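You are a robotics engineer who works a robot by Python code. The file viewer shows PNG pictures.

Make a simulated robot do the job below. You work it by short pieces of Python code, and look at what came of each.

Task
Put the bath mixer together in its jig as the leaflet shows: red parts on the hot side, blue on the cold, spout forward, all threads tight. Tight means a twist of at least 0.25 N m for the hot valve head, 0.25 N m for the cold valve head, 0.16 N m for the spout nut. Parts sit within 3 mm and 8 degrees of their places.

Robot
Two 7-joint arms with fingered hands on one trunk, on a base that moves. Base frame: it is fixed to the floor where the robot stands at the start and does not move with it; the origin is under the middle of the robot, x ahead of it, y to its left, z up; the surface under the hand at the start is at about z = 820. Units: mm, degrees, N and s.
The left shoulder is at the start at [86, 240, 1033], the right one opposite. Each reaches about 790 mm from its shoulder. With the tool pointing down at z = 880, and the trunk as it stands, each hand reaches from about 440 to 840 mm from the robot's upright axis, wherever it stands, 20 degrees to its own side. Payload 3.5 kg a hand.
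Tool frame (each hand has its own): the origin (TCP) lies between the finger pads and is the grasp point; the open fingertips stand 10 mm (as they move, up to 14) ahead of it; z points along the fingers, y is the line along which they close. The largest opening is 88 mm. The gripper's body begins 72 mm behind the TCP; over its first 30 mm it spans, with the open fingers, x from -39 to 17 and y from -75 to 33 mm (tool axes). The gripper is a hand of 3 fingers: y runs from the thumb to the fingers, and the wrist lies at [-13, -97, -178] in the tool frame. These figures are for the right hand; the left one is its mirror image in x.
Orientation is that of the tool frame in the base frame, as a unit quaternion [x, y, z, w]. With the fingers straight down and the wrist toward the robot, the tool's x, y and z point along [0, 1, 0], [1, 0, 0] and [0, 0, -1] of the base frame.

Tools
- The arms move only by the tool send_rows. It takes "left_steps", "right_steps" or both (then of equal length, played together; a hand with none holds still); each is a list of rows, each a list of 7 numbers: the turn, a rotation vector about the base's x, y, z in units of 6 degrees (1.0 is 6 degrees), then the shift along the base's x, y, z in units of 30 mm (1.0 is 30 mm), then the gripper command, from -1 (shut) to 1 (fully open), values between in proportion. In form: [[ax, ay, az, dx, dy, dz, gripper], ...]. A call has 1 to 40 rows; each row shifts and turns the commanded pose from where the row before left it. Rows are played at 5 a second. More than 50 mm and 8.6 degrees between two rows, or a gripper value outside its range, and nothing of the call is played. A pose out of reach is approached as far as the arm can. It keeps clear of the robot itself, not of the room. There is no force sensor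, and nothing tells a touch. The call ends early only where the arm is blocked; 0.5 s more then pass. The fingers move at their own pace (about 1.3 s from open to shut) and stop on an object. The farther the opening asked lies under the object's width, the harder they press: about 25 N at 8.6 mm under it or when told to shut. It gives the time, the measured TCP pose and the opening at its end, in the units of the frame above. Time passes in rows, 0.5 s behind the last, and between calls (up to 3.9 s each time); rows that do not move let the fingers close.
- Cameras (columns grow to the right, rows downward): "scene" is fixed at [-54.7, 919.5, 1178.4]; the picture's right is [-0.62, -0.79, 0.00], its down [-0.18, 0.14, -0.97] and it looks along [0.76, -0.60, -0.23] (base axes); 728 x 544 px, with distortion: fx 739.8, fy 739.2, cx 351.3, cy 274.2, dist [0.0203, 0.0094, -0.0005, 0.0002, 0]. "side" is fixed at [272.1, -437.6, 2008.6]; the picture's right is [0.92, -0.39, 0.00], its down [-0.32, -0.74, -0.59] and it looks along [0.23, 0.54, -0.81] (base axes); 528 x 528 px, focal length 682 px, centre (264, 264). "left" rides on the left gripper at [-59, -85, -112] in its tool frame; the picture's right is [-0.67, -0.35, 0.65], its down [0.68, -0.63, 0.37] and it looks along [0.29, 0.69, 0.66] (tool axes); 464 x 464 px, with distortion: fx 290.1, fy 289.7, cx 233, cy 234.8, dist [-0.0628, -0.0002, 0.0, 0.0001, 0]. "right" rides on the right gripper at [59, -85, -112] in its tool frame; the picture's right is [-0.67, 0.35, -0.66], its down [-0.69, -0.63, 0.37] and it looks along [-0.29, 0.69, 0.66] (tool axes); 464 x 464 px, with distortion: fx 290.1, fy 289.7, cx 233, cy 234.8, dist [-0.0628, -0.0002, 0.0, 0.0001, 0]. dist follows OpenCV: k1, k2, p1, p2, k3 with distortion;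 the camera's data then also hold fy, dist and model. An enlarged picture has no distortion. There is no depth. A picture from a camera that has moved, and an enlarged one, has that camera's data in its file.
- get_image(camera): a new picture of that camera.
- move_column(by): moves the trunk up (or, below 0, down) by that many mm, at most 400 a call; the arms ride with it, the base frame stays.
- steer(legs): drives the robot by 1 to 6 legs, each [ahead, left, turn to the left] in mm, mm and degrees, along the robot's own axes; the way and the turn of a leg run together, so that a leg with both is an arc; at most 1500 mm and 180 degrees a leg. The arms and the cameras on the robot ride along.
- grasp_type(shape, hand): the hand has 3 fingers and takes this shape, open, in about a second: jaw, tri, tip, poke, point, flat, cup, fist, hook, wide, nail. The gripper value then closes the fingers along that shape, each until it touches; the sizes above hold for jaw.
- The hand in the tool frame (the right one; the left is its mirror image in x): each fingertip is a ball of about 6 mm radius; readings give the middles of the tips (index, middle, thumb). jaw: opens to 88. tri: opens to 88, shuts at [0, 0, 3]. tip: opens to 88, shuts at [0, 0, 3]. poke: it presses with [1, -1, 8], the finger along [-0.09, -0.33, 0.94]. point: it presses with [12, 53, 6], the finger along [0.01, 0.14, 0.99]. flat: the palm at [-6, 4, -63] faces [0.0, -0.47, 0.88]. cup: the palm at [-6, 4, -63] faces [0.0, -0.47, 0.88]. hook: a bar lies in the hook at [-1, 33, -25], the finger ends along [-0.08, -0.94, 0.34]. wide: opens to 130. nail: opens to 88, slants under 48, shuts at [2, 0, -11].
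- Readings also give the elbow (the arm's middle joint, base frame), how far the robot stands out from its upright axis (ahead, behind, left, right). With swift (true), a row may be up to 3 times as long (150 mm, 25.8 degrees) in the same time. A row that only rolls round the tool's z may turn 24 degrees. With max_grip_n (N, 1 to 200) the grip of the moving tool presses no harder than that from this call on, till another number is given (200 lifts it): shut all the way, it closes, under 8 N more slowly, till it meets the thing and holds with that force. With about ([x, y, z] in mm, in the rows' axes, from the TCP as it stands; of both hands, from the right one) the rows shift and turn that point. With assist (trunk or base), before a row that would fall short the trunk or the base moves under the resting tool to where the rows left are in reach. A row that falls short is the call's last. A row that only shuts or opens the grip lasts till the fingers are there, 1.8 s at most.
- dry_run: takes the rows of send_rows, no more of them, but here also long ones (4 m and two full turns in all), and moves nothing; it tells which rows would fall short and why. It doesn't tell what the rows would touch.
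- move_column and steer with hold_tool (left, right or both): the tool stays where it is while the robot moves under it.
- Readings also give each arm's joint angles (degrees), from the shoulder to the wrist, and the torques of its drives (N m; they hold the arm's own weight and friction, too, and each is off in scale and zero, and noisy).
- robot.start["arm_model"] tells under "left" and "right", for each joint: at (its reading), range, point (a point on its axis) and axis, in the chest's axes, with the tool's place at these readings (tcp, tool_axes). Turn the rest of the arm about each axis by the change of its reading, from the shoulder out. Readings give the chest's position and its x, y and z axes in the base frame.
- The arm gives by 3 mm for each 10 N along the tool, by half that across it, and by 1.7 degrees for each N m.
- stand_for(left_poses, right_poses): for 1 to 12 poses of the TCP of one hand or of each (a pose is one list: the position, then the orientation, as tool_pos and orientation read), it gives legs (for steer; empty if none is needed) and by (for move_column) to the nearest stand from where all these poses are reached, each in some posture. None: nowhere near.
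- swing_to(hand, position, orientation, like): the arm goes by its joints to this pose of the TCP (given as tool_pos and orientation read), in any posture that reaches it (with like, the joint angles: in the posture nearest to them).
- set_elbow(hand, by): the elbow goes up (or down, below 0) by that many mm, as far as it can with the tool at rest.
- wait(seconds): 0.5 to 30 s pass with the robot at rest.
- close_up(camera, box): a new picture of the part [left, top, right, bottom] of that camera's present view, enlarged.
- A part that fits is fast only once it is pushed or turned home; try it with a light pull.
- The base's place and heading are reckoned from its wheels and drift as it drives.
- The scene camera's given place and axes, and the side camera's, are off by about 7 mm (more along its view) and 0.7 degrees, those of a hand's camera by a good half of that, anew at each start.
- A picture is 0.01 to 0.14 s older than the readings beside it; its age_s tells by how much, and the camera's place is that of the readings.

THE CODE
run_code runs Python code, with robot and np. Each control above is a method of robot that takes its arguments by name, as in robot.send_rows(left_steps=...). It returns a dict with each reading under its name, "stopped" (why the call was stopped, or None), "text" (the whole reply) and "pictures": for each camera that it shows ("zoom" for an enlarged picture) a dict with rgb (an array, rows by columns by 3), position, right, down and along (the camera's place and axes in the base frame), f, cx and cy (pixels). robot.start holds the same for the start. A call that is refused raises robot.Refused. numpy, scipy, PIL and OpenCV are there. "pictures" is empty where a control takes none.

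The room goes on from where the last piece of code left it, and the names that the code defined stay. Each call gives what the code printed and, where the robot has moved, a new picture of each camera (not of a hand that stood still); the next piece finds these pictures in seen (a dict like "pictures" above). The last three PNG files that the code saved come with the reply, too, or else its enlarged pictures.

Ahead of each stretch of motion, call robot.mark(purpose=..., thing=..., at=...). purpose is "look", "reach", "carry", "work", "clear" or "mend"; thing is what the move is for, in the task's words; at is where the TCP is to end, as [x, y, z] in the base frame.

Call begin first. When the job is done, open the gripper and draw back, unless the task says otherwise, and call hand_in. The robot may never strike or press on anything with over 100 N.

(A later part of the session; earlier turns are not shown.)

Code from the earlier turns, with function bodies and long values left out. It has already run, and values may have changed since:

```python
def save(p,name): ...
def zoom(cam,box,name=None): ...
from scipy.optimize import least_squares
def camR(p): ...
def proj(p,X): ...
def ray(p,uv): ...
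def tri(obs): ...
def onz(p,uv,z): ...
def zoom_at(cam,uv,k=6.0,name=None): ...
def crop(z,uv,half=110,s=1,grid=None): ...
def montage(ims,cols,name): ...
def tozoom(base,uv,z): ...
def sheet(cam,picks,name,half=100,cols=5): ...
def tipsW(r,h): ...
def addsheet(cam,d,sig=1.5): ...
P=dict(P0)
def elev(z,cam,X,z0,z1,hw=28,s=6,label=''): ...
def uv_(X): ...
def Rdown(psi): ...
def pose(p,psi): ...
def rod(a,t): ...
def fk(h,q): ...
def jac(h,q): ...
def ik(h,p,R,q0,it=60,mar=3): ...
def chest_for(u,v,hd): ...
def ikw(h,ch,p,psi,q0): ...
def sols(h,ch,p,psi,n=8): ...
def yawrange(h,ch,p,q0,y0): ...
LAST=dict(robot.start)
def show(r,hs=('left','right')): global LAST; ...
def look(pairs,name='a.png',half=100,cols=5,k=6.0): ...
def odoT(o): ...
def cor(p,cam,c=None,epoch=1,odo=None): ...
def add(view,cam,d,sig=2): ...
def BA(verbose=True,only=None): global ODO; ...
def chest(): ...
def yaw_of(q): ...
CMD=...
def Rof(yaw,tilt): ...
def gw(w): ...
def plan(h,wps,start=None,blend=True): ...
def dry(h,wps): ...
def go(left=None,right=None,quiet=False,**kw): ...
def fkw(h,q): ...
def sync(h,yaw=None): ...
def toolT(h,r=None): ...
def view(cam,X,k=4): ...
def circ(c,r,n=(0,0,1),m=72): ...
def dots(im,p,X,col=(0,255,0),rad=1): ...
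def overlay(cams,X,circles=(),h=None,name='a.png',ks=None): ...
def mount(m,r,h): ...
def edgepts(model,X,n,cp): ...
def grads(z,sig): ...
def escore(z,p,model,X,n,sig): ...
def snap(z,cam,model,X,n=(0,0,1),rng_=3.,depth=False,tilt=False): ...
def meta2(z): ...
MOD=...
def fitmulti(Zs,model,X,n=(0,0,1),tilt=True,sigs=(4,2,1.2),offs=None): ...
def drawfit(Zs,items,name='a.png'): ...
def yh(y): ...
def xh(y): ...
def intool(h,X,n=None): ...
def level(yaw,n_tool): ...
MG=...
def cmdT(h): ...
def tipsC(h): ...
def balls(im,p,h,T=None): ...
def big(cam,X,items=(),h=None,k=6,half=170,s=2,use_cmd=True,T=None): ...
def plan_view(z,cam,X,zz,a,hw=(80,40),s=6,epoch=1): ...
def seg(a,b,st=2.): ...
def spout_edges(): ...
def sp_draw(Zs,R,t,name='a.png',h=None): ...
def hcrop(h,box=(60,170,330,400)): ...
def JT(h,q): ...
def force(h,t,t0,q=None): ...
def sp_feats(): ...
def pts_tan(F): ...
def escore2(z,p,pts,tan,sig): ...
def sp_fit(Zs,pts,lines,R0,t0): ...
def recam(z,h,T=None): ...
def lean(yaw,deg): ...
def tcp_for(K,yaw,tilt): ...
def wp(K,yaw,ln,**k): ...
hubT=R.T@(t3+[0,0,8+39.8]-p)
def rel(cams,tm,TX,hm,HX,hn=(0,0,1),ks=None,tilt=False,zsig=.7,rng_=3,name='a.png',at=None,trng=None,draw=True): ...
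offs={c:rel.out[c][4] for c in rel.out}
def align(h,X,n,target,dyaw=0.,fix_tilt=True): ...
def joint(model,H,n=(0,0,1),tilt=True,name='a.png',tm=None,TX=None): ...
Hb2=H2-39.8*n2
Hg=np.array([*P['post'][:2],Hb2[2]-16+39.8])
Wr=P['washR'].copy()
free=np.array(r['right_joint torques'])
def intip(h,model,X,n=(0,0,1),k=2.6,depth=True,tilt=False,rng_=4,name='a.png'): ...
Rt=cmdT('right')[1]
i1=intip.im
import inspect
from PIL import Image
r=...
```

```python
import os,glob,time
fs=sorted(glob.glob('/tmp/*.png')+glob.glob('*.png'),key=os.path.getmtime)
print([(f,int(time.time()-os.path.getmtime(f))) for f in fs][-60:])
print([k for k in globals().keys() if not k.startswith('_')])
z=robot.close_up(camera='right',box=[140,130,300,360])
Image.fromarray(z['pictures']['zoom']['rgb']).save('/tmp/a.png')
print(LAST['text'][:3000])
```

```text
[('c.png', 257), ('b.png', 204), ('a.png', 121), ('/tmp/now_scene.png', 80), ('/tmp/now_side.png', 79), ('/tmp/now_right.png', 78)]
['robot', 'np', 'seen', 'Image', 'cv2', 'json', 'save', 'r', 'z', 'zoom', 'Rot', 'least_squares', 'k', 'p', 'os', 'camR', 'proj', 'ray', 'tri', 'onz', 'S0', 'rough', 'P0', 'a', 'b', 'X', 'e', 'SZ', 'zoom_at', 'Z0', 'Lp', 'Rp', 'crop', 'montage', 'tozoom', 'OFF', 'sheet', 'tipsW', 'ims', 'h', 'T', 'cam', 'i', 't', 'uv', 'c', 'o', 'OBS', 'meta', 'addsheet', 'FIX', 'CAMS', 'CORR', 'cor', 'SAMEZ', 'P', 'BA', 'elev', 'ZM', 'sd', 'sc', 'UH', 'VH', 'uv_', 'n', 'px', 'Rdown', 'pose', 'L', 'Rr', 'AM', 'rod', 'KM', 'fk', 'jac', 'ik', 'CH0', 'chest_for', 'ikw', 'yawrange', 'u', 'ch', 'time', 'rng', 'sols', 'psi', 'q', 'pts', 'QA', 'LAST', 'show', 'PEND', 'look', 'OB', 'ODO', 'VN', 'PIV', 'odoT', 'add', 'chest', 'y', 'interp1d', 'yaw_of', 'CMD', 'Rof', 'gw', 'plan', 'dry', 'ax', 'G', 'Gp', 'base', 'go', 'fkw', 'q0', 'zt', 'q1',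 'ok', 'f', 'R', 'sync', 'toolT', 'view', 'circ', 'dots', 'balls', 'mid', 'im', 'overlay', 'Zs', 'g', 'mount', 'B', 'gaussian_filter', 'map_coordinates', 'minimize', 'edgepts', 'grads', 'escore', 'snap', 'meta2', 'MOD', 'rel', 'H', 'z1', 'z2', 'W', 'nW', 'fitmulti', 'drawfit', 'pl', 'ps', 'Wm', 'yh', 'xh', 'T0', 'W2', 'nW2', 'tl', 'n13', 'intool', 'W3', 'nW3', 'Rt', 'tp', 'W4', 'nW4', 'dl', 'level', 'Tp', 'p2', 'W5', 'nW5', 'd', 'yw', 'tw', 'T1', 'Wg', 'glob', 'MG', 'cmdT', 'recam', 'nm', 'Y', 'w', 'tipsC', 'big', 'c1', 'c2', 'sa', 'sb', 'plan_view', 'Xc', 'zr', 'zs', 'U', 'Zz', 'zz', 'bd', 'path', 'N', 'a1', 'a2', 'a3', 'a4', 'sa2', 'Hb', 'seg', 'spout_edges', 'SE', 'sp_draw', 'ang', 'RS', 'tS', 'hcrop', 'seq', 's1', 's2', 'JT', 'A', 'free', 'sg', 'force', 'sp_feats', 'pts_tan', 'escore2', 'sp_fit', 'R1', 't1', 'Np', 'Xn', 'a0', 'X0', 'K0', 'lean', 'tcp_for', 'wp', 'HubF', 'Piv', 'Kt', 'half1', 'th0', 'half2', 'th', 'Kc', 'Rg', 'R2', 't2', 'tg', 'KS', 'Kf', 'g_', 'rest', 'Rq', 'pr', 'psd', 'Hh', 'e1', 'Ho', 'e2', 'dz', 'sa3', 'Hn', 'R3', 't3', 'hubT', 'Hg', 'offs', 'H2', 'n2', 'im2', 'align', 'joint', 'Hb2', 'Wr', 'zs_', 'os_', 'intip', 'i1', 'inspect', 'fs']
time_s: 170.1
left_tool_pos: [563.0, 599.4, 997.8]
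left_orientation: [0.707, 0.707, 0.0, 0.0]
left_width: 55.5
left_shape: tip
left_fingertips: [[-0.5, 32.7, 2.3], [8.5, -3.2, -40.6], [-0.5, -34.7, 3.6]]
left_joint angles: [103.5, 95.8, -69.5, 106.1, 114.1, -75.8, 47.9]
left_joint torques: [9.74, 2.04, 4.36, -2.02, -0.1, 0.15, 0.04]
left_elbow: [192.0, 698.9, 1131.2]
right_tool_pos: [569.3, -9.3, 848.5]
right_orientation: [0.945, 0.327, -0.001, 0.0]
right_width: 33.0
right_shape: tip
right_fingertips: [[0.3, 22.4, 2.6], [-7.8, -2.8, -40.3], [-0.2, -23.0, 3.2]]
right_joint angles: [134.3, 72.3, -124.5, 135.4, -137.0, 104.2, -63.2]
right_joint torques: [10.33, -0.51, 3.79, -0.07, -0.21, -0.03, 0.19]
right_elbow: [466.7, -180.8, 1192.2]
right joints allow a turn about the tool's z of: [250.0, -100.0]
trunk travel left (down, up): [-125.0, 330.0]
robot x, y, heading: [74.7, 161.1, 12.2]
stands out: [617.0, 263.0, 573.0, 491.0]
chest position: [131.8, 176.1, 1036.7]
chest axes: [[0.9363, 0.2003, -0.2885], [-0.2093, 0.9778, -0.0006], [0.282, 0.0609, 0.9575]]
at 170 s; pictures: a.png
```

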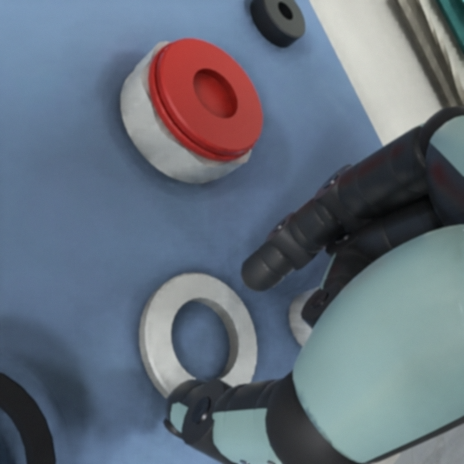

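```python
robot.mark(purpose='mend',thing='second white washer',at=[568,-9,833])
r=robot.grasp_type(shape='nail',hand='right'); CMD['right']['g']=1
print(r['right_fingertips'],r['right_width'],r['stopped'])
r=go(right=[dict(g=gw(48),d=[0,0,0],n=4),dict(d=[0,0,-8],n=2)],quiet=True,max_grip_n=200)
print(r['right_fingertips'],r['right_width'],r['right_tool_pos'],r['right_joint torques'])
print(CMD['right'])
```

```text
[[-0.2, 48.5, 2.3], [-7.8, -2.8, -40.3], [0.2, -50.3, 1.1]] 81.5 None
    right cmd [567.78  -8.81 840.4 ] -52 err [-0.08 -0.29 -0.2 ]
[[0.6, 30.4, -10.5], [-8.4, -3.1, -39.2], [1.1, -30.9, -11.5]] 48.0 [567.7, -9.1, 840.2] [10.34, -0.54, 3.86, 0.06, -0.22, -0.06, 0.22]
{'p': array([567.78,  -8.81, 840.4 ]), 'yaw': -52, 'tilt': array([0., 0., 0.]), 'g': 0.09090909090909083}
at 174 s; pictures: scene, right, side
```

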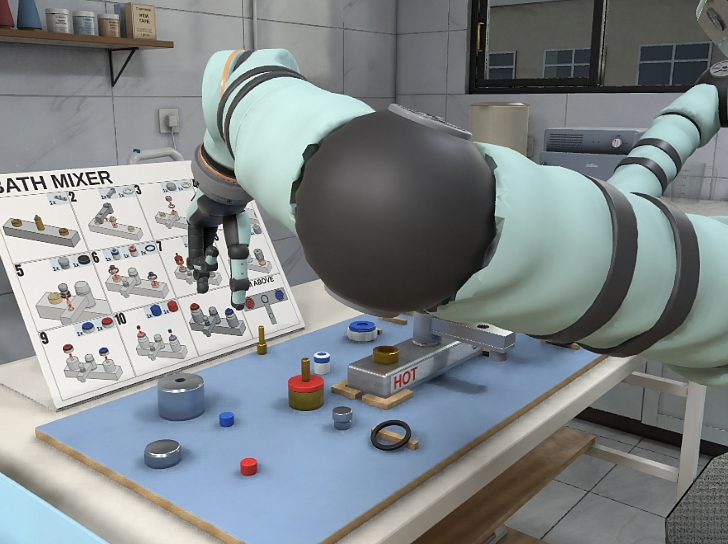

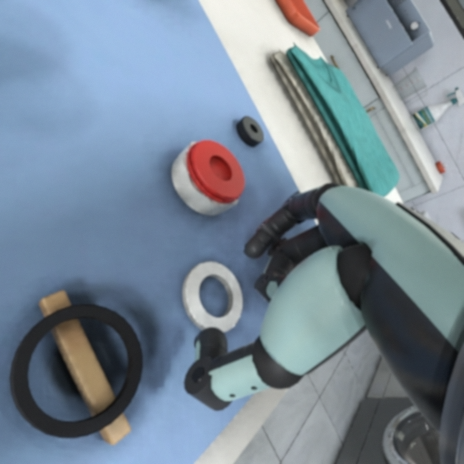

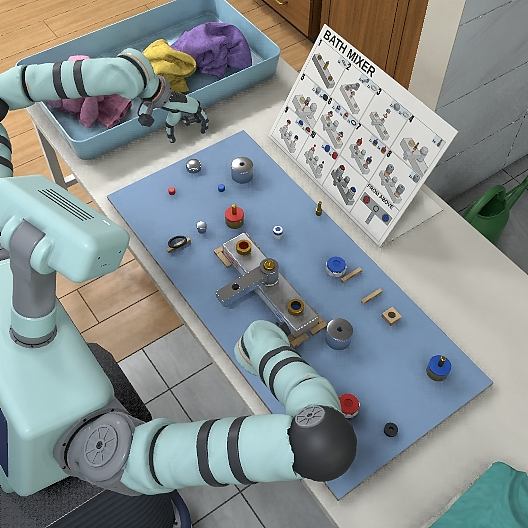

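```python
res=intip('right',MOD['wash'],P['washR'])
print(res)
z=robot.close_up(camera='right',box=[160,210,310,410])
Image.fromarray(z['pictures']['zoom']['rgb']).save('b.png')
print(Hg,offs,hubT,Hb2)
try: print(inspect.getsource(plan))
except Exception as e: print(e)
import dis
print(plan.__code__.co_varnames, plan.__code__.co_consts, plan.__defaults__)
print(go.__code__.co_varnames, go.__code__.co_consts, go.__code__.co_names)
```

```text
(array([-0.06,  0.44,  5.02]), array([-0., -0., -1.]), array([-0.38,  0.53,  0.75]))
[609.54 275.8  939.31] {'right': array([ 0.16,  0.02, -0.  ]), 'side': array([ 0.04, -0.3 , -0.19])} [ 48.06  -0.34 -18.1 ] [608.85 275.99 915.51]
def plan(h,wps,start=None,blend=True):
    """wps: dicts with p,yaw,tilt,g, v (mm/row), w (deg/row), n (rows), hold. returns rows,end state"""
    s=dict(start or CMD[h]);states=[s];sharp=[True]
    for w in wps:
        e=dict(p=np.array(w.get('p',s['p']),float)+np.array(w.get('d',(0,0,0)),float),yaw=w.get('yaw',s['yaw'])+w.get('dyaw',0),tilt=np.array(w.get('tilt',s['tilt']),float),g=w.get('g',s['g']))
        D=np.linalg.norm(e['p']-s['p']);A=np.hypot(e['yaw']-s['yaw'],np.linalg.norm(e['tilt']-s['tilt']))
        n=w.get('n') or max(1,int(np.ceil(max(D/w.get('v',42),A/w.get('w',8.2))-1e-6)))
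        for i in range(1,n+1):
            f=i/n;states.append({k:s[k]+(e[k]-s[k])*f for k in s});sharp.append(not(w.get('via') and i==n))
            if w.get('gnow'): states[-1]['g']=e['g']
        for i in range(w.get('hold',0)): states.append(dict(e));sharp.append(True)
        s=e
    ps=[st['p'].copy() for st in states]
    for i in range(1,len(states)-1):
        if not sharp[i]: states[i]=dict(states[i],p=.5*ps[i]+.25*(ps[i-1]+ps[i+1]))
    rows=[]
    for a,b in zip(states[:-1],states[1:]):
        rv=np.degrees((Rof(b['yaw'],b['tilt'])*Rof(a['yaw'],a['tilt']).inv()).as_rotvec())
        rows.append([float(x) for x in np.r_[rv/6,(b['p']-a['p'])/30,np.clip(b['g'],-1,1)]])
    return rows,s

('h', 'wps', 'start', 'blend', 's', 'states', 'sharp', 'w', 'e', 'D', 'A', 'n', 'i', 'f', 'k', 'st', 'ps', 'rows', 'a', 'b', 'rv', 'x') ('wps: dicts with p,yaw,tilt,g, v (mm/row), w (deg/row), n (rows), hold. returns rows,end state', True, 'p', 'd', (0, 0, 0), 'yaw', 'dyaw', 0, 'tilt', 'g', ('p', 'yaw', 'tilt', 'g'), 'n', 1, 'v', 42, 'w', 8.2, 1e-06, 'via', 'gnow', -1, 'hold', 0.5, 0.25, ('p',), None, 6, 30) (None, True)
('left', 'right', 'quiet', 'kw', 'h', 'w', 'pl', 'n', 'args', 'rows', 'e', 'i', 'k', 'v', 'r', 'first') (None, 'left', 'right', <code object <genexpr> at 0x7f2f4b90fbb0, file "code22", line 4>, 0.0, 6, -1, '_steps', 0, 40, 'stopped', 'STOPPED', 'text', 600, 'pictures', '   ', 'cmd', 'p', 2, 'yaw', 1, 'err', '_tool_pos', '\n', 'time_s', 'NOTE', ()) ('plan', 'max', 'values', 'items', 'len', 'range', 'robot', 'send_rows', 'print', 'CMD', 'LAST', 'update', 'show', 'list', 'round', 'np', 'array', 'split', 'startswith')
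at 174 s; pictures: a.png, b.png
```

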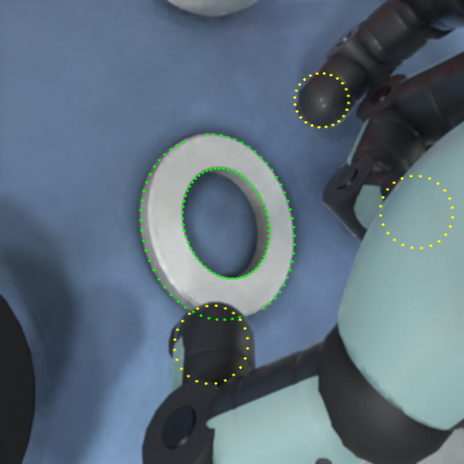

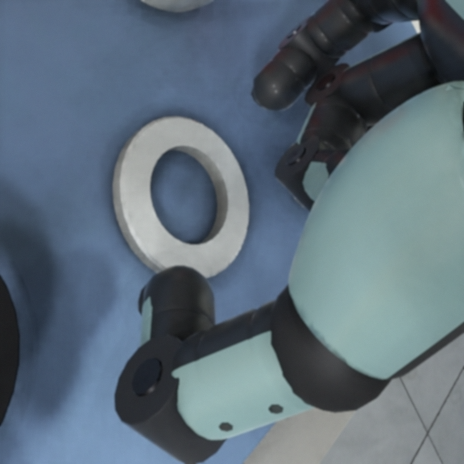

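```python
p0=CMD['right']['p']-1.2*xh(-52)+0.6*yh(-52); p0[2]=827.8
pt=np.array([609.5,275.8,911.5])-1.2*xh(-52)
D=pt-p0
fy=np.array([0,2,35,68,75,68,32,5,0,0.]);fy/=fy.sum()
dzs=np.array([8,14,25,30,20,6,0,-2,-9,0.]);dzs[-1]=D[2]-dzs.sum()
WPS=[dict(p=p0,n=2,hold=1),dict(g=-1,n=1)]+[dict(d=[D[0]*f,D[1]*f,z_],n=1) for f,z_ in zip(fy,dzs)]
print(p0,pt,dzs)
rows,e=plan('right',WPS)
print(np.round(rows,2))
print(robot.dry_run(right_steps=rows)['text'])
```

```text
[567.2  -10.02 827.8 ] [608.55 275.06 911.5 ] [ 8.  14.  25.  30.  20.   6.   0.  -2.  -9.  -8.3]
[[ 0.    0.    0.   -0.01 -0.02 -0.21  0.09]
 [ 0.    0.    0.   -0.01 -0.02 -0.21  0.09]
 [ 0.    0.    0.    0.    0.    0.    0.09]
 [ 0.    0.    0.    0.    0.    0.   -1.  ]
 [ 0.    0.    0.    0.    0.    0.27 -1.  ]
 [ 0.    0.    0.    0.01  0.07  0.47 -1.  ]
 [ 0.    0.    0.    0.17  1.17  0.83 -1.  ]
 [ 0.    0.    0.    0.33  2.27  1.   -1.  ]
 [ 0.    0.    0.    0.36  2.5   0.67 -1.  ]
 [ 0.    0.    0.    0.33  2.27  0.2  -1.  ]
 [ 0.    0.    0.    0.15  1.07  0.   -1.  ]
 [ 0.    0.    0.    0.02  0.17 -0.07 -1.  ]
 [ 0.    0.    0.    0.    0.   -0.3  -1.  ]
 [ 0.    0.    0.    0.    0.   -0.28 -1.  ]]
every row is in reach
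right fingertips at the last pose, as now bent (base frame): [[627.0, 250.0, 923.0], [600.0, 271.0, 951.0], [590.0, 299.0, 923.0]]
at 174 s; pictures: scene, side
```

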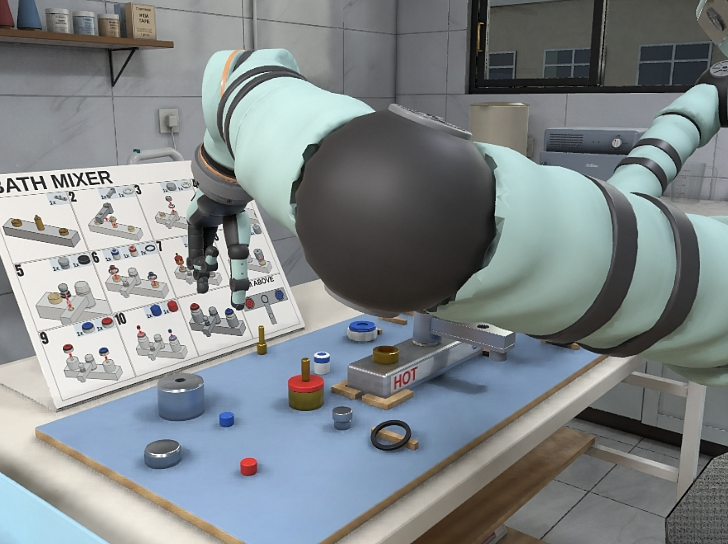

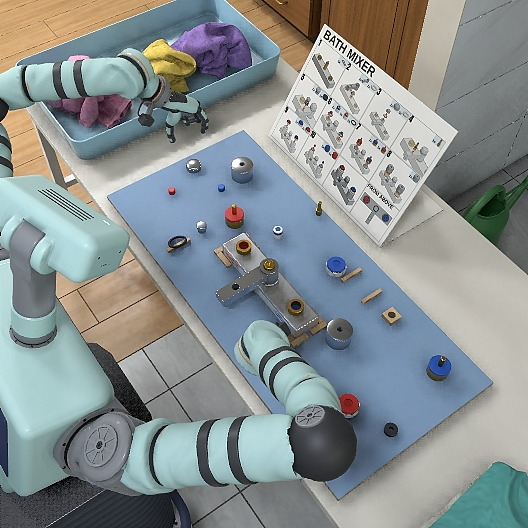

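```python
robot.mark(purpose='reach',thing='second white washer',at=p0.round().tolist())
free=np.array(LAST['right_joint torques'])
r=go(right=[dict(p=p0,n=2)],quiet=True)
print(r['right_fingertips'],r['right_width'],r['right_joint torques'],force('right',r['right_joint torques'],free))
print(intip('right',MOD['wash'],P['washR']))
```

```text
right cmd [567.2  -10.02 827.8 ] -52 err [ 0.6  -1.08  1.2 ]
[[0.6, 30.4, -10.5], [-8.4, -3.1, -39.2], [1.1, -30.9, -11.5]] 48.0 [10.83, -0.36, 4.0, 0.17, -0.19, -0.07, 0.23] [-0.41  0.32  0.68]
(array([ 1.76, -0.74, -6.34]), array([-0., -0., -1.]), array([-0.4 ,  0.56,  0.73]))
at 174 s; pictures: scene, right, side, a.png
```

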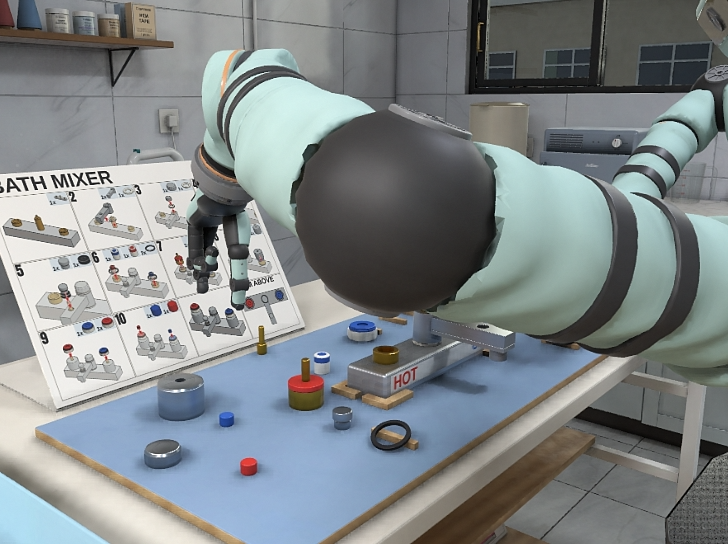

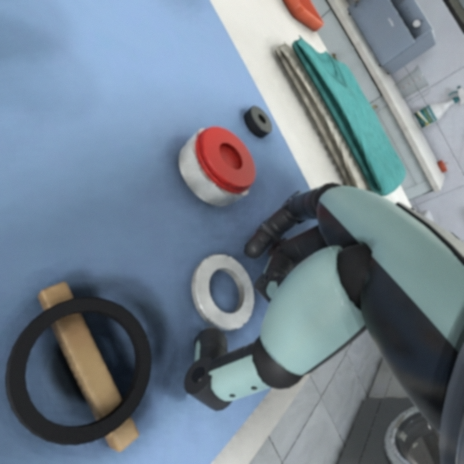

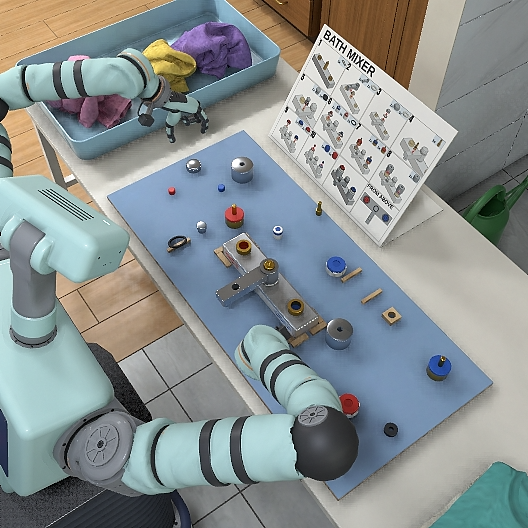

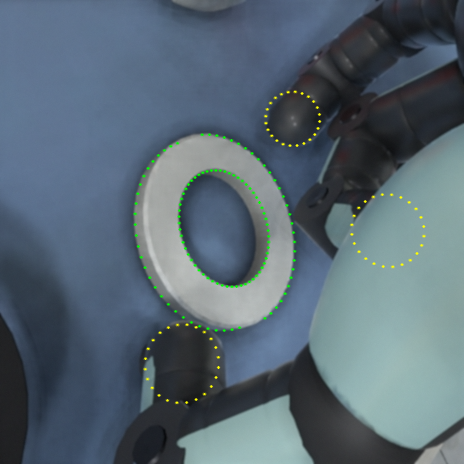

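```python
f1=np.array(r['right_joint torques'])
r=go(right=[dict(d=[0,0,-1.4],n=1)],quiet=True)
print(r['right_fingertips'],r['right_width'],r['right_joint torques'],force('right',r['right_joint torques'],free),force('right',r['right_joint torques'],f1))
print(intip('right',MOD['wash'],P['washR']))
```

```text
right cmd [567.2  -10.02 826.4 ] -52 err [ 0.5  -1.08  2.4 ]
[[0.6, 30.4, -10.5], [-8.4, -3.1, -39.2], [0.0, -31.4, -10.8]] 47.8 [9.21, -1.22, 3.51, 0.0, -0.07, -0.25, 0.19] [ 0.33  0.32 -3.32] [ 0.73  0.01 -4.  ]
(array([ 2.  , -0.65, -7.08]), array([ 0., -0., -1.]), array([-0.4 ,  0.56,  0.73]))
at 175 s; pictures: scene, side, a.png
```

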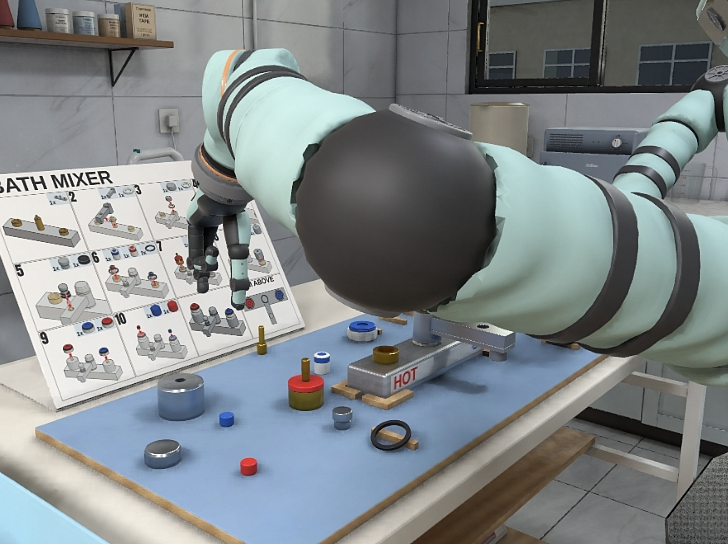

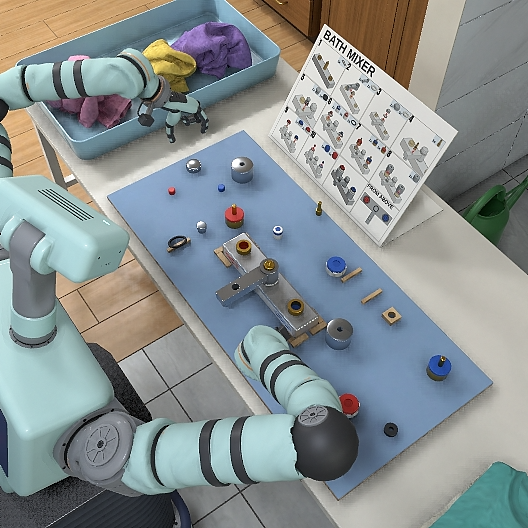

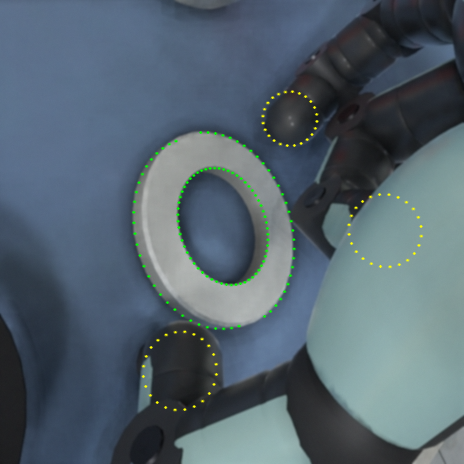

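```python
def toolcam(h,X,k=2.6):
    p,R=toolT(h);z=dict(view(h,X,k));z['position']=MG[h][0];z['right'],z['down'],z['along']=MG[h][1];return z,cor(meta2(z),h)
z,pc=toolcam('right',P['washR'])
im=Image.fromarray(z['rgb']).resize((928,928),Image.BICUBIC);im=np.array(im).astype(float);im=(255*(im/255)**.6).astype(np.uint8)
for i in range(0,928,100): im[i,::6]=(255,255,0);im[::6,i]=(255,255,0)
Image.fromarray(im).save('a.png')
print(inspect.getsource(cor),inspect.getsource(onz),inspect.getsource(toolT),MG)
print(pc['position'],z['position'])
```

```text
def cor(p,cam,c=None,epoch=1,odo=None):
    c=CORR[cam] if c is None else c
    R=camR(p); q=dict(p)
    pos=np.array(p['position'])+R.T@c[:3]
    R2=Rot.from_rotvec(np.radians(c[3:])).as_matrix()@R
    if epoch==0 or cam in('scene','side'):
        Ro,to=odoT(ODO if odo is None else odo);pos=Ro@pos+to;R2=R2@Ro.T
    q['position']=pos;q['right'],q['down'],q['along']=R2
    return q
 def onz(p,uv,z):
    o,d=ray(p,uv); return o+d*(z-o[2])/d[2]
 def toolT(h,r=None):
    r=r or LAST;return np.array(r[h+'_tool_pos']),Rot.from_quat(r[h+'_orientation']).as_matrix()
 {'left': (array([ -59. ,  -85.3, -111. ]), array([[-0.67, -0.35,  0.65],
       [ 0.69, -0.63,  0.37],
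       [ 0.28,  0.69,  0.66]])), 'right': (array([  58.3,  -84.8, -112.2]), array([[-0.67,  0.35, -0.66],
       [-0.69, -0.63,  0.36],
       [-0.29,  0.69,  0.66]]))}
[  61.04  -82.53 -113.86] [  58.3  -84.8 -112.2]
at 175 s; pictures: a.png
```

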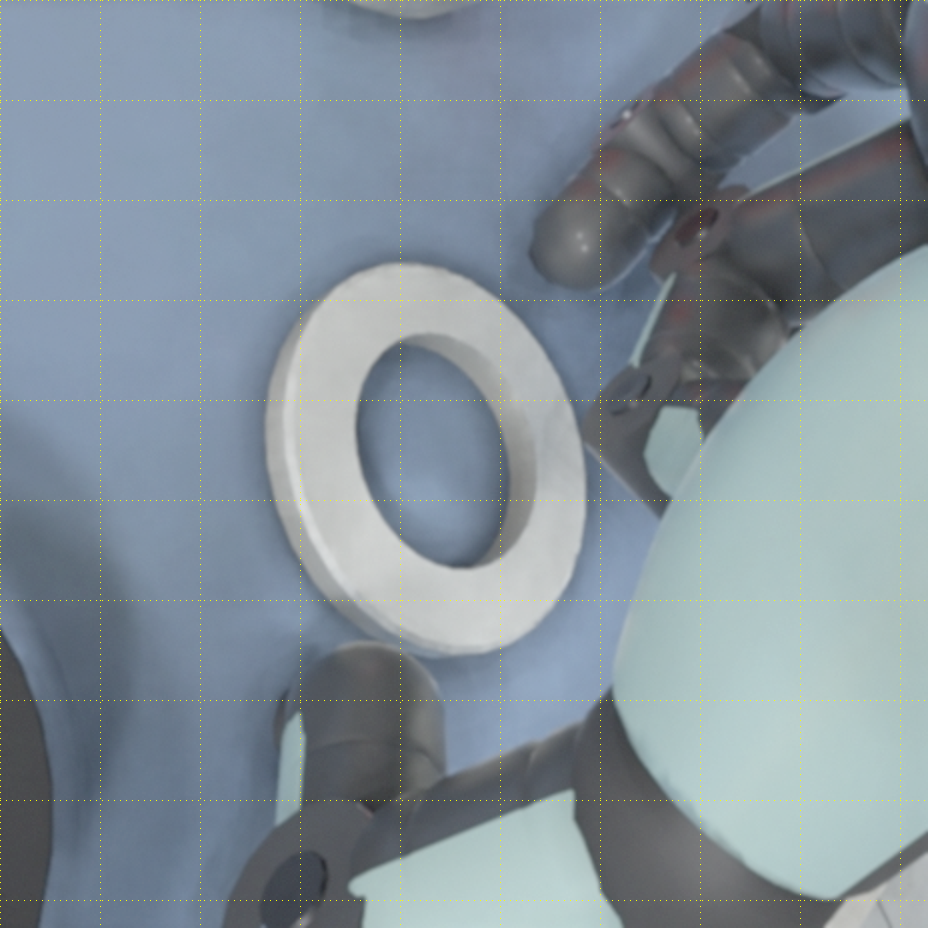

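```python
for zb in(-10.7,):
    I=onz(pc,np.array([581,240])/2-.25,zb);Tb=onz(pc,np.array([370,714])/2-.25,zb)
    print(I,Tb,'radii',np.linalg.norm(I-pc['position'])*25/pc['f'],np.linalg.norm(Tb-pc['position'])*36/pc['f'])
    for dz in(1.5,2.1,2.7,3.6):
        ring=np.array([onz(pc,np.array(u_)/2-.25,zb+dz) for u_ in[(420,333),(380,349),(357,430),(375,505),(430,560),(470,568),(520,545),(537,480),(515,400),(470,347)]])
        s=least_squares(lambda c:np.hypot(*(ring[:,:2]-c[:2]).T)-c[2],[0,0,11]).x;print(dz,s.round(2))
```

```text
[  0.34  30.03 -10.7 ] [  0.05 -29.02 -10.7 ] radii 5.556248007207261 6.391252853394725
1.5 [ 3.16 -2.14 11.39]
2.1 [ 2.83 -1.67 11.46]
2.7 [ 2.5  -1.21 11.52]
3.6 [ 2.   -0.52 11.62]
at 175 s; pictures: none, as the robot has not moved
```

```python
p1=CMD['right']['p']+1.8*xh(-52)-1.2*yh(-52);p1[2]=826.7
robot.mark(purpose='reach',thing='second white washer',at=p1.round().tolist())
r=go(right=[dict(p=p1+[0,0,1.6],n=1),dict(p=p1,n=1)],quiet=True)
z,pc=toolcam('right',P['washR'])
im=Image.fromarray(z['rgb']).resize((928,928),Image.BICUBIC);im=np.array(im).astype(float);im=(255*(im/255)**.6).astype(np.uint8)
for i in range(0,928,100): im[i,::6]=(255,255,0);im[::6,i]=(255,255,0)
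Image.fromarray(im).save('b.png')
print(r['right_fingertips'],force('right',r['right_joint torques'],free),intip('right',MOD['wash'],P['washR'],depth=True,name=None))
pt=np.array([609.5,275.8,911.5])-0.8*xh(-52)
D=pt-p1
dzs=np.array([9,14,25,30,20,6,0,-2,-9,0.]);dzs[-1]=D[2]-dzs.sum()
WPS=[dict(g=-1,n=1)]+[dict(d=[D[0]*f,D[1]*f,z_],n=1,g=(-1 if i<7 else gw(24))) for i,(f,z_) in enumerate(zip(fy,dzs))]+[dict(n=1)]
robot.mark(purpose='carry',thing='second white washer',at=pt.round().tolist())
r=go(right=WPS,quiet=True,max_grip_n=5,swift=True)
print(r['right_width'],r['right_fingertips'],r['time_s'])
if 'right' in r['pictures']: Image.fromarray(r['pictures']['right']['rgb']).save('c.png')
r=go(right=[dict(g=gw(48),n=1)],quiet=True)
print(r['right_width'])
```

```text
right cmd [567.88  -7.97 826.7 ] -52 err [ 1.32 -1.83  1.4 ]
[[0.6, 30.4, -10.5], [-8.4, -3.1, -39.2], [-1.5, -29.6, -11.1]] [-0.78  2.17 -2.26] (array([-0.08,  0.3 , -7.47]), array([ 0., -0., -1.]), array([-0.41,  0.56,  0.72]))
    right cmd [608.87 275.31 911.5 ] -52 err [ 0.63 -0.31 -1.2 ]
23.0 [[2.4, 17.4, -10.0], [-7.3, -3.1, -39.3], [2.1, -17.7, -12.0]] 178.6
    right cmd [608.87 275.31 911.5 ] -52 err [ 0.53 -0.41 -1.2 ]
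48.3
at 179 s; pictures: scene, right, side, b.png
```

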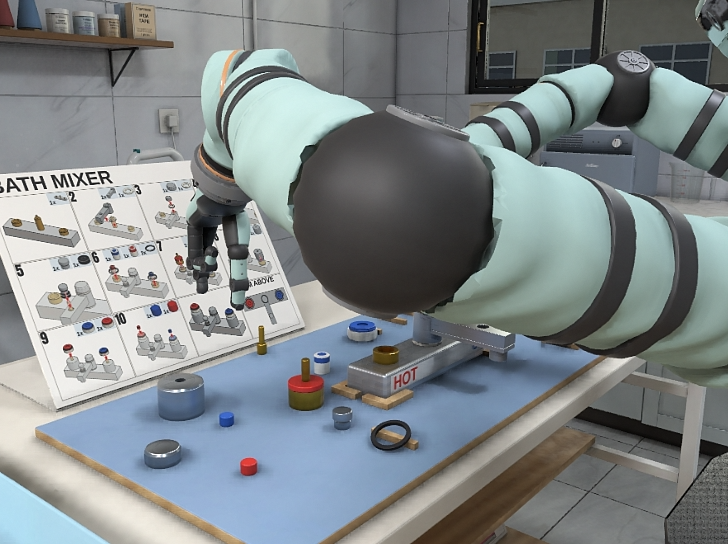

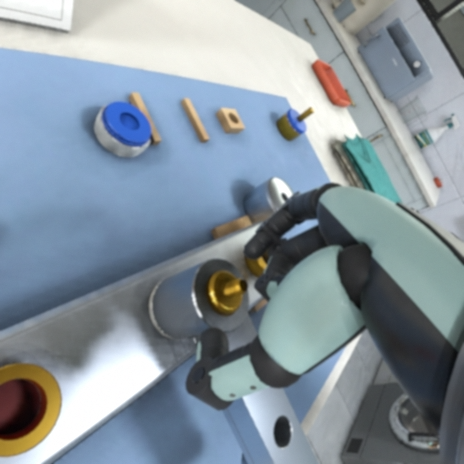

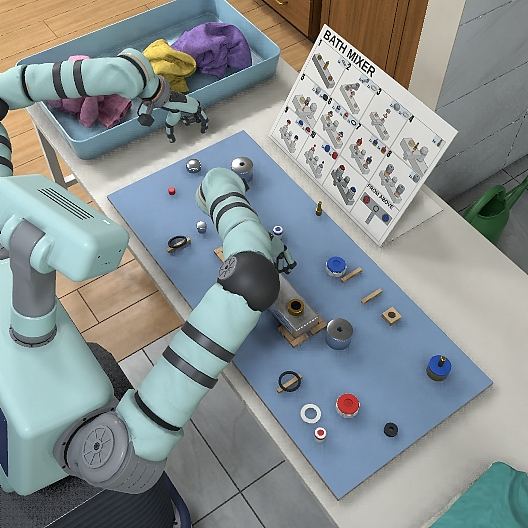

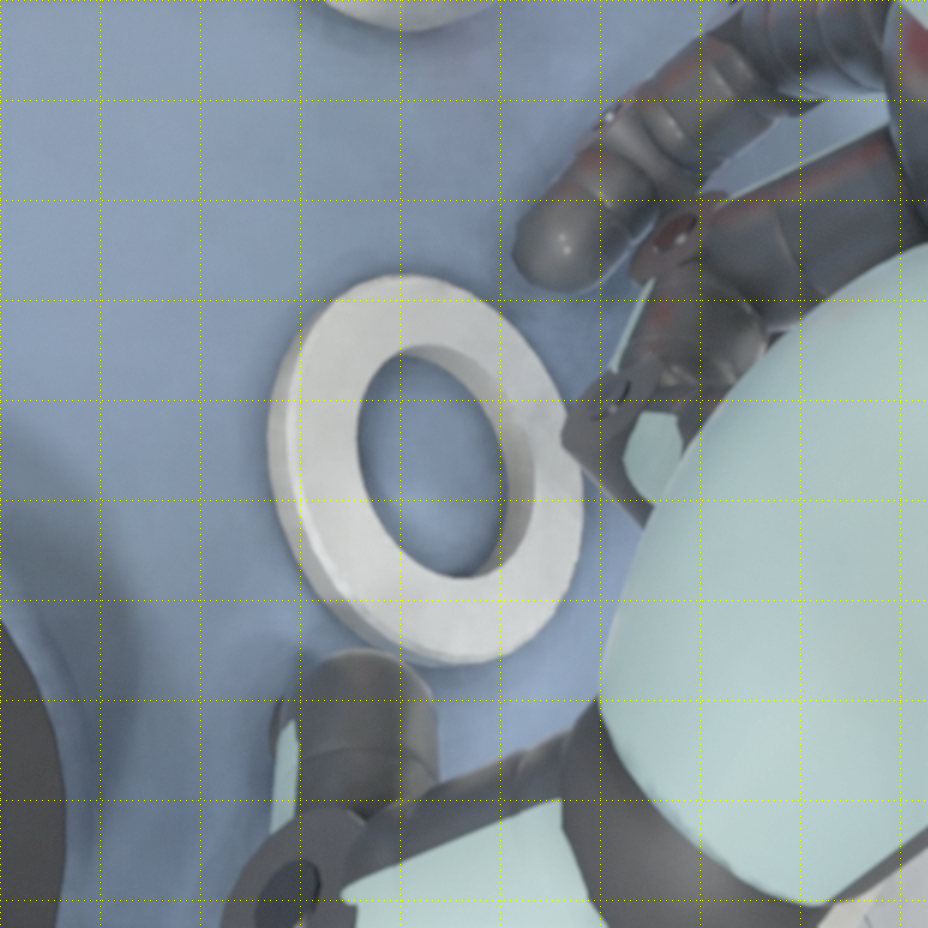

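```python
z=view('side',P['washR'],6)
Y,nn,(e1,e2,v)=snap(z,'side',MOD['wash'],P['washR'],rng_=4)
Y=Y-v*(Y[2]-837.1)/v[2]
print(Y,P['washR'])
pc=cor(meta2(z),'side');im=z['rgb'].copy();dots(im,pc,edgepts(MOD['wash'],Y,(0,0,1),pc['position'])[0],(255,0,0),.8);Image.fromarray(im).save('a.png')
# the post as seen by this hand at this pose
print(intip('right',MOD['hub'],[609.5,275.8,912.8],depth=True,name='b.png'))
print(LAST['time_s'],LAST['right_fingertips'])
```

```text
[569.29  -8.93 837.1 ] [569.23  -8.56 837.15]
(array([ 1.26, -1.21, -3.01]), array([-0., -0., -1.]), array([-0.4 ,  0.54,  0.74]))
179.4 [[0.0, 30.1, -9.7], [-7.3, -3.1, -39.3], [-0.2, -29.8, -10.4]]
at 179 s; pictures: a.png, b.png
```

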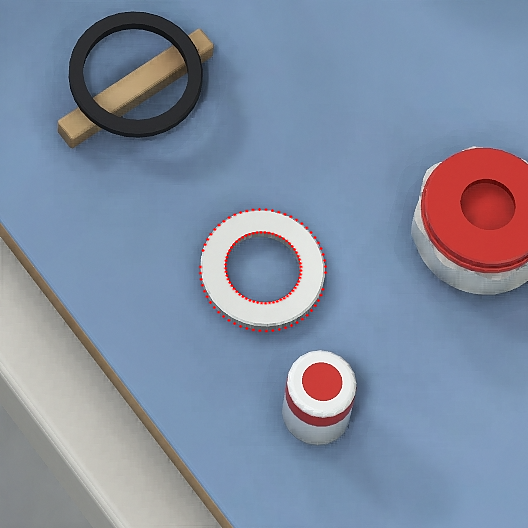

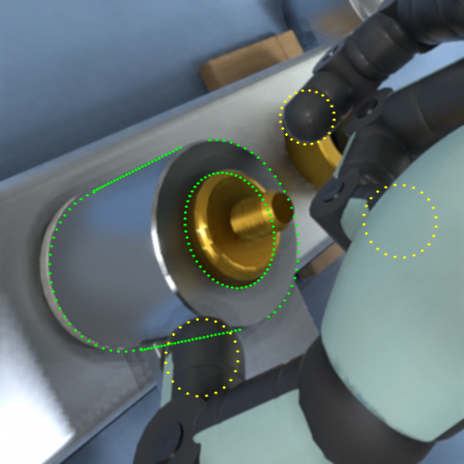

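```python
robot.mark(purpose='mend',thing='second white washer',at=[568,-8,829])
pa=np.array([567.7,-8.2,828.9])
r=go(right=[dict(d=[0,0,24],n=1,via=1),dict(p=[590,140,925],via=1),dict(p=pa+[0,4,45],via=1),dict(p=pa+[0,0,14],n=1),dict(p=pa,n=2)],quiet=True,max_grip_n=200)
free=np.array(r['right_joint torques'])
def ringfit(h,model,X,zt,name='a.png',rng_=4,k=2.6):
    Y,n_,v=intip(h,model,X,name=name,rng_=rng_,k=k);print('fit',Y.round(2),'at z',(Y+v*(zt-Y[2])/v[2]).round(2));return Y+v*(zt-Y[2])/v[2]
print(r['right_fingertips'],r['time_s']);Yt=ringfit('right',MOD['wash'],P['washR'],-7.0)
```

```text
right cmd [567.7  -8.2 828.9] -52 err [-2.  -1.3 -0.2]
[[0.0, 30.1, -9.7], [-7.3, -3.1, -39.3], [0.6, -31.0, -10.5]] 182.4
fit [ 1.74  0.64 -6.4 ] at z [ 2.07  0.16 -7.  ]
at 182 s; pictures: scene, right, side, a.png
```

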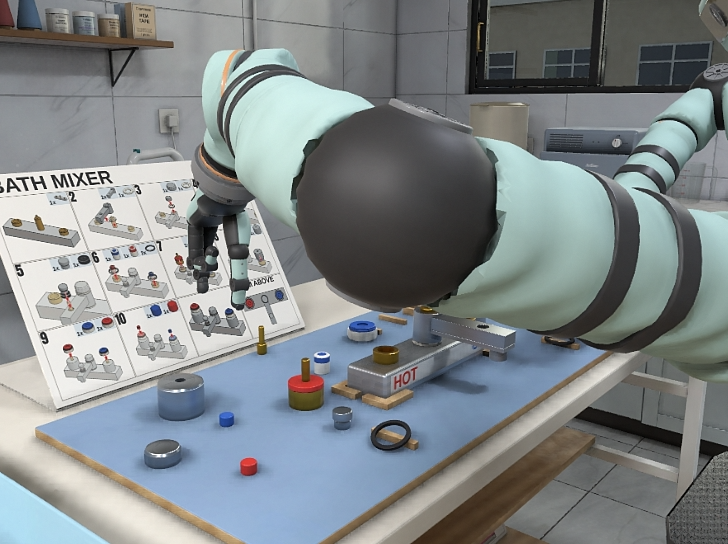

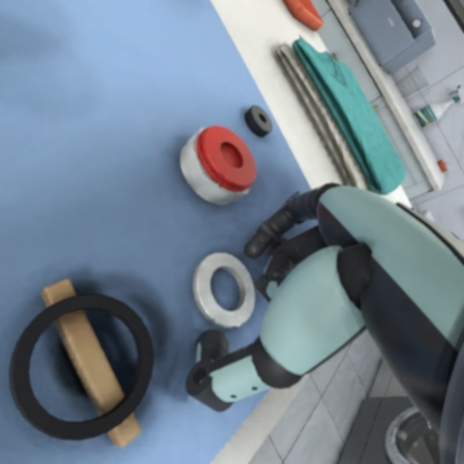

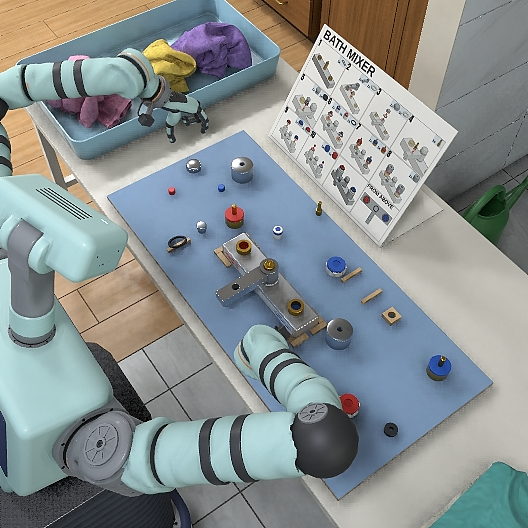

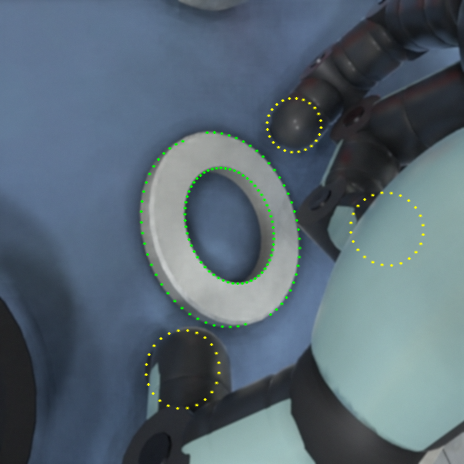

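```python
p1=CMD['right']['p']+1.4*xh(-52);p1[2]=827.1
robot.mark(purpose='reach',thing='second white washer',at=p1.round().tolist())
r=go(right=[dict(p=p1+[0,0,1.6],n=1),dict(p=p1,n=1)],quiet=True)
print(r['time_s'],r['right_fingertips'],force('right',r['right_joint torques'],free))
pt=np.array([609.5,275.8,913.0])-0.8*xh(-52)
D=pt-p1
dzs=np.array([9,14,25,30,20,6,0,-2,-9,0.]);dzs[-1]=D[2]-dzs.sum()
WPS=[dict(d=[D[0]*f,D[1]*f,z_],n=1,g=(-1 if i<7 else gw(24))) for i,(f,z_) in enumerate(zip(fy,dzs))]
for i in range(3):
    r=robot.send_rows(right_steps=[[0,0,0,0,0,0,-1]],max_grip_n=5);CMD['right']['g']=-1
    print(r['time_s'],r['right_width'],r['right_fingertips']);pic1=r['pictures']
    if r['right_width']<38.5: break
if 29<r['right_width']<38.5:
    robot.mark(purpose='carry',thing='second white washer',at=pt.round().tolist())
    r=go(right=WPS,quiet=True,swift=True);pic2=r['pictures']
    print(r['time_s'],r['right_width'],r['right_fingertips'])
    r=go(right=[dict(g=gw(48),n=1)],quiet=True)
    print(r['right_width'],list(pic1),list(pic2))
else: LAST.update({k:v for k,v in r.items() if k!='pictures'})
```

```text
right cmd [568.8   -7.34 827.1 ] -52 err [-0.8  -1.36  1.1 ]
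183.2 [[0.2, 30.4, -10.7], [-7.3, -3.1, -39.3], [-0.8, -30.7, -11.4]] [ 0.8  -0.11 -4.2 ]
183.9 38.1 [[0.5, 23.1, -11.3], [-7.3, -3.1, -39.3], [0.6, -25.1, -11.2]]
    right cmd [608.87 275.31 913.  ] -52 err [ 1.23 -0.61 -0.4 ]
186.4 22.9 [[0.9, 18.3, -9.3], [-6.5, -3.3, -39.7], [0.9, -17.9, -10.8]]
    right cmd [608.87 275.31 913.  ] -52 err [ 1.53 -1.01 -0.3 ]
48.4 [] []
at 187 s; pictures: scene, right, side
```

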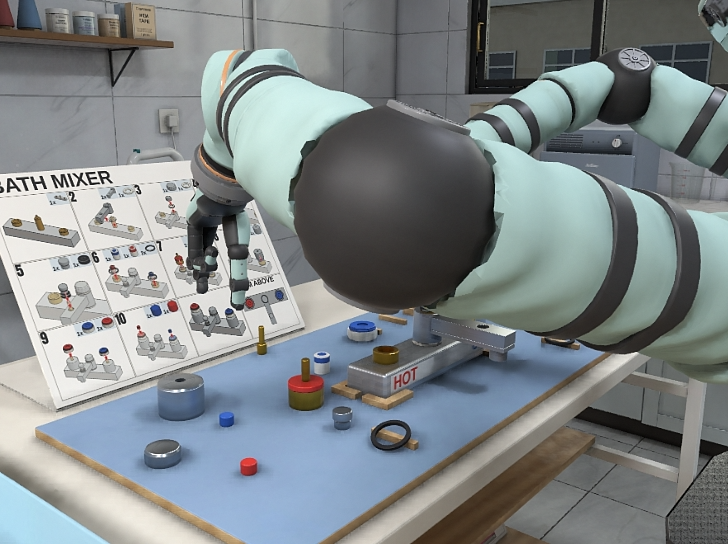

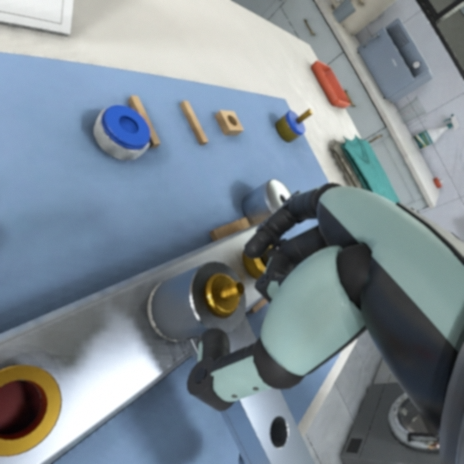

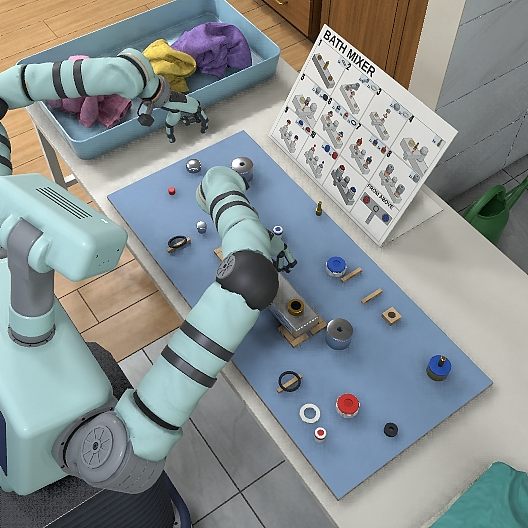

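```python
import linecache
ks=[k for k in linecache.cache if k.startswith('code')]
print(len(ks))
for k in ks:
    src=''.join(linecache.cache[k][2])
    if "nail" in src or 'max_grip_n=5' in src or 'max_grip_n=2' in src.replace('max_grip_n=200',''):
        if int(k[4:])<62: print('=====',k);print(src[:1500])
z=view('side',P['washR'],6)
Y,nn,(e1,e2,v)=snap(z,'side',MOD['wash'],P['washR'],rng_=4)
Y=Y-v*(Y[2]-837.1)/v[2]
print(Y,P['washR'])
pc=cor(meta2(z),'side');im=z['rgb'].copy();dots(im,pc,edgepts(MOD['wash'],Y,(0,0,1),pc['position'])[0],(255,0,0),.8);Image.fromarray(im).save('a.png')
```

```text
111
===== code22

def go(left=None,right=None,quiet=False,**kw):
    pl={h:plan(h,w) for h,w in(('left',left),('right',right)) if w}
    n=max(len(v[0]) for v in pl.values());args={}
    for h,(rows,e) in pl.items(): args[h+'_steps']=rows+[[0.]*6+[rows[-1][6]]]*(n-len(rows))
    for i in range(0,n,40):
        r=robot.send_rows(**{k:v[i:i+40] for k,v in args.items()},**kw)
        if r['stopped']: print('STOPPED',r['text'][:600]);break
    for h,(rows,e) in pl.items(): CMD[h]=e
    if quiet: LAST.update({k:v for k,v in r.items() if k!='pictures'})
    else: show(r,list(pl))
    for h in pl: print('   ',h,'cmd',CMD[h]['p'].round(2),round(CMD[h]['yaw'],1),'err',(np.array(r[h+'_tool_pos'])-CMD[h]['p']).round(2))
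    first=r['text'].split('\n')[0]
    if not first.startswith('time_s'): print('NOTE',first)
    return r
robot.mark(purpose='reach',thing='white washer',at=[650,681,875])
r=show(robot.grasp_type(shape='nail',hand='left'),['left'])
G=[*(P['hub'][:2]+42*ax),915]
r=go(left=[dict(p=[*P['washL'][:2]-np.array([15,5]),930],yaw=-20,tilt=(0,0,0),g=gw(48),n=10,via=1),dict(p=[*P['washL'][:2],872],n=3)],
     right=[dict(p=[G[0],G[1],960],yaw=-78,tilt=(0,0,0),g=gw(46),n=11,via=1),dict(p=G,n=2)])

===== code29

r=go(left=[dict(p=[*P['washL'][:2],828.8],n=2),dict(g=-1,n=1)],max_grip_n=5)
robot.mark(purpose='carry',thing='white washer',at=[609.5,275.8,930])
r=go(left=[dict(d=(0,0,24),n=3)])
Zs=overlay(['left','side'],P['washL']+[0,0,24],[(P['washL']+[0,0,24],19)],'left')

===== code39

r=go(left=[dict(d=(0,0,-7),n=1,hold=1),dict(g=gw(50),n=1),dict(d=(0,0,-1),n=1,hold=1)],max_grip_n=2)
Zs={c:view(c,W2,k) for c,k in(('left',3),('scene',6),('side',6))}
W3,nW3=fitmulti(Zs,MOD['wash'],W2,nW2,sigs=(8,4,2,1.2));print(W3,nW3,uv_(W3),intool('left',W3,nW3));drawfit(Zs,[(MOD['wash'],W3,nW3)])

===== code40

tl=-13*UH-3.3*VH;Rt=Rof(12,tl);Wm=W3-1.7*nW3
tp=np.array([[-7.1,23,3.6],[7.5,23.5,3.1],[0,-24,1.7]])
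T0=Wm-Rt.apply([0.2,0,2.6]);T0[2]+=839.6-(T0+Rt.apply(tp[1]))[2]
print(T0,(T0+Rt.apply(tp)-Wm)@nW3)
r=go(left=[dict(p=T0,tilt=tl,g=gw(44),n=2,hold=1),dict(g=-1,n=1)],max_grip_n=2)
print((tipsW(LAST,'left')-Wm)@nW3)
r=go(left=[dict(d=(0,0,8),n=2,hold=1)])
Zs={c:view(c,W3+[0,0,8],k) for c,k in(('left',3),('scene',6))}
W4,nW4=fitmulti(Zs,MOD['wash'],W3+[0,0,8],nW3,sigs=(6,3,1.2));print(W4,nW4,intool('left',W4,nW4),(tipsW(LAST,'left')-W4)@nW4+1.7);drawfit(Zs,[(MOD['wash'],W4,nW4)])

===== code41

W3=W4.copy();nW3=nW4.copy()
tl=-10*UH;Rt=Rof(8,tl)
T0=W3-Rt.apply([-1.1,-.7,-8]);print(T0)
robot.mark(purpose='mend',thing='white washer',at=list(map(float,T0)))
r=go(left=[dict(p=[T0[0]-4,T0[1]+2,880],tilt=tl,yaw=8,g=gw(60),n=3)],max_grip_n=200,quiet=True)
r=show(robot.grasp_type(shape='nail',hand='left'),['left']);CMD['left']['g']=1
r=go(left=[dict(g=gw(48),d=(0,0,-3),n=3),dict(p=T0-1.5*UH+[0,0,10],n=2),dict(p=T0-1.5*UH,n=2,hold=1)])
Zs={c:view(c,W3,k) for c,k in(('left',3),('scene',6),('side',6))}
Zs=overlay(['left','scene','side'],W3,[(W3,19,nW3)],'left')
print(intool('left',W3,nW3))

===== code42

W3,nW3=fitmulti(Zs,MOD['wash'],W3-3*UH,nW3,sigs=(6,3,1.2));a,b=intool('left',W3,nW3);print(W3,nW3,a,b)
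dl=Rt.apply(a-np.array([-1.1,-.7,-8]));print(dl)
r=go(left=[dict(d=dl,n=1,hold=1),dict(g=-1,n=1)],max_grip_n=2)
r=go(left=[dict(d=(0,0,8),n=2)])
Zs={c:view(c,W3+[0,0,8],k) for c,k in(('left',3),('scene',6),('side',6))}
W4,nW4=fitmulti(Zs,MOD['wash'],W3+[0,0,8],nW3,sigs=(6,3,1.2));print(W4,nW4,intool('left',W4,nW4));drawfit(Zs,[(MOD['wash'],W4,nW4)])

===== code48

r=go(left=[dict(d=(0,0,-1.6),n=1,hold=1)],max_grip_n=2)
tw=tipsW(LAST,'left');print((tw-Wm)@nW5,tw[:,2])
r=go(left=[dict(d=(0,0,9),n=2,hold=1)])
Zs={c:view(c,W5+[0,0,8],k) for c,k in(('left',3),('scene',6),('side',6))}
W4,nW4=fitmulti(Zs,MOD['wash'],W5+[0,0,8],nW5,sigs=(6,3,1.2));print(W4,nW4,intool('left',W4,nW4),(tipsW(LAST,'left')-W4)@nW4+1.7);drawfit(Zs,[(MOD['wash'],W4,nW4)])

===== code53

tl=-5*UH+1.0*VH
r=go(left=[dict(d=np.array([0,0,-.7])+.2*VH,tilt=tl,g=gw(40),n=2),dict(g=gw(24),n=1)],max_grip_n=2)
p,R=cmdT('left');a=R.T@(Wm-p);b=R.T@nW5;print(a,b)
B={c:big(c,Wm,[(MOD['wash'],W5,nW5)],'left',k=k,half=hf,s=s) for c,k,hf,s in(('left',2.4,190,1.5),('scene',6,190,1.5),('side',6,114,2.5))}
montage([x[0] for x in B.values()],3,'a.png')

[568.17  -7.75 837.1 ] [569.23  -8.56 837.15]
at 187 s; pictures: a.png
```

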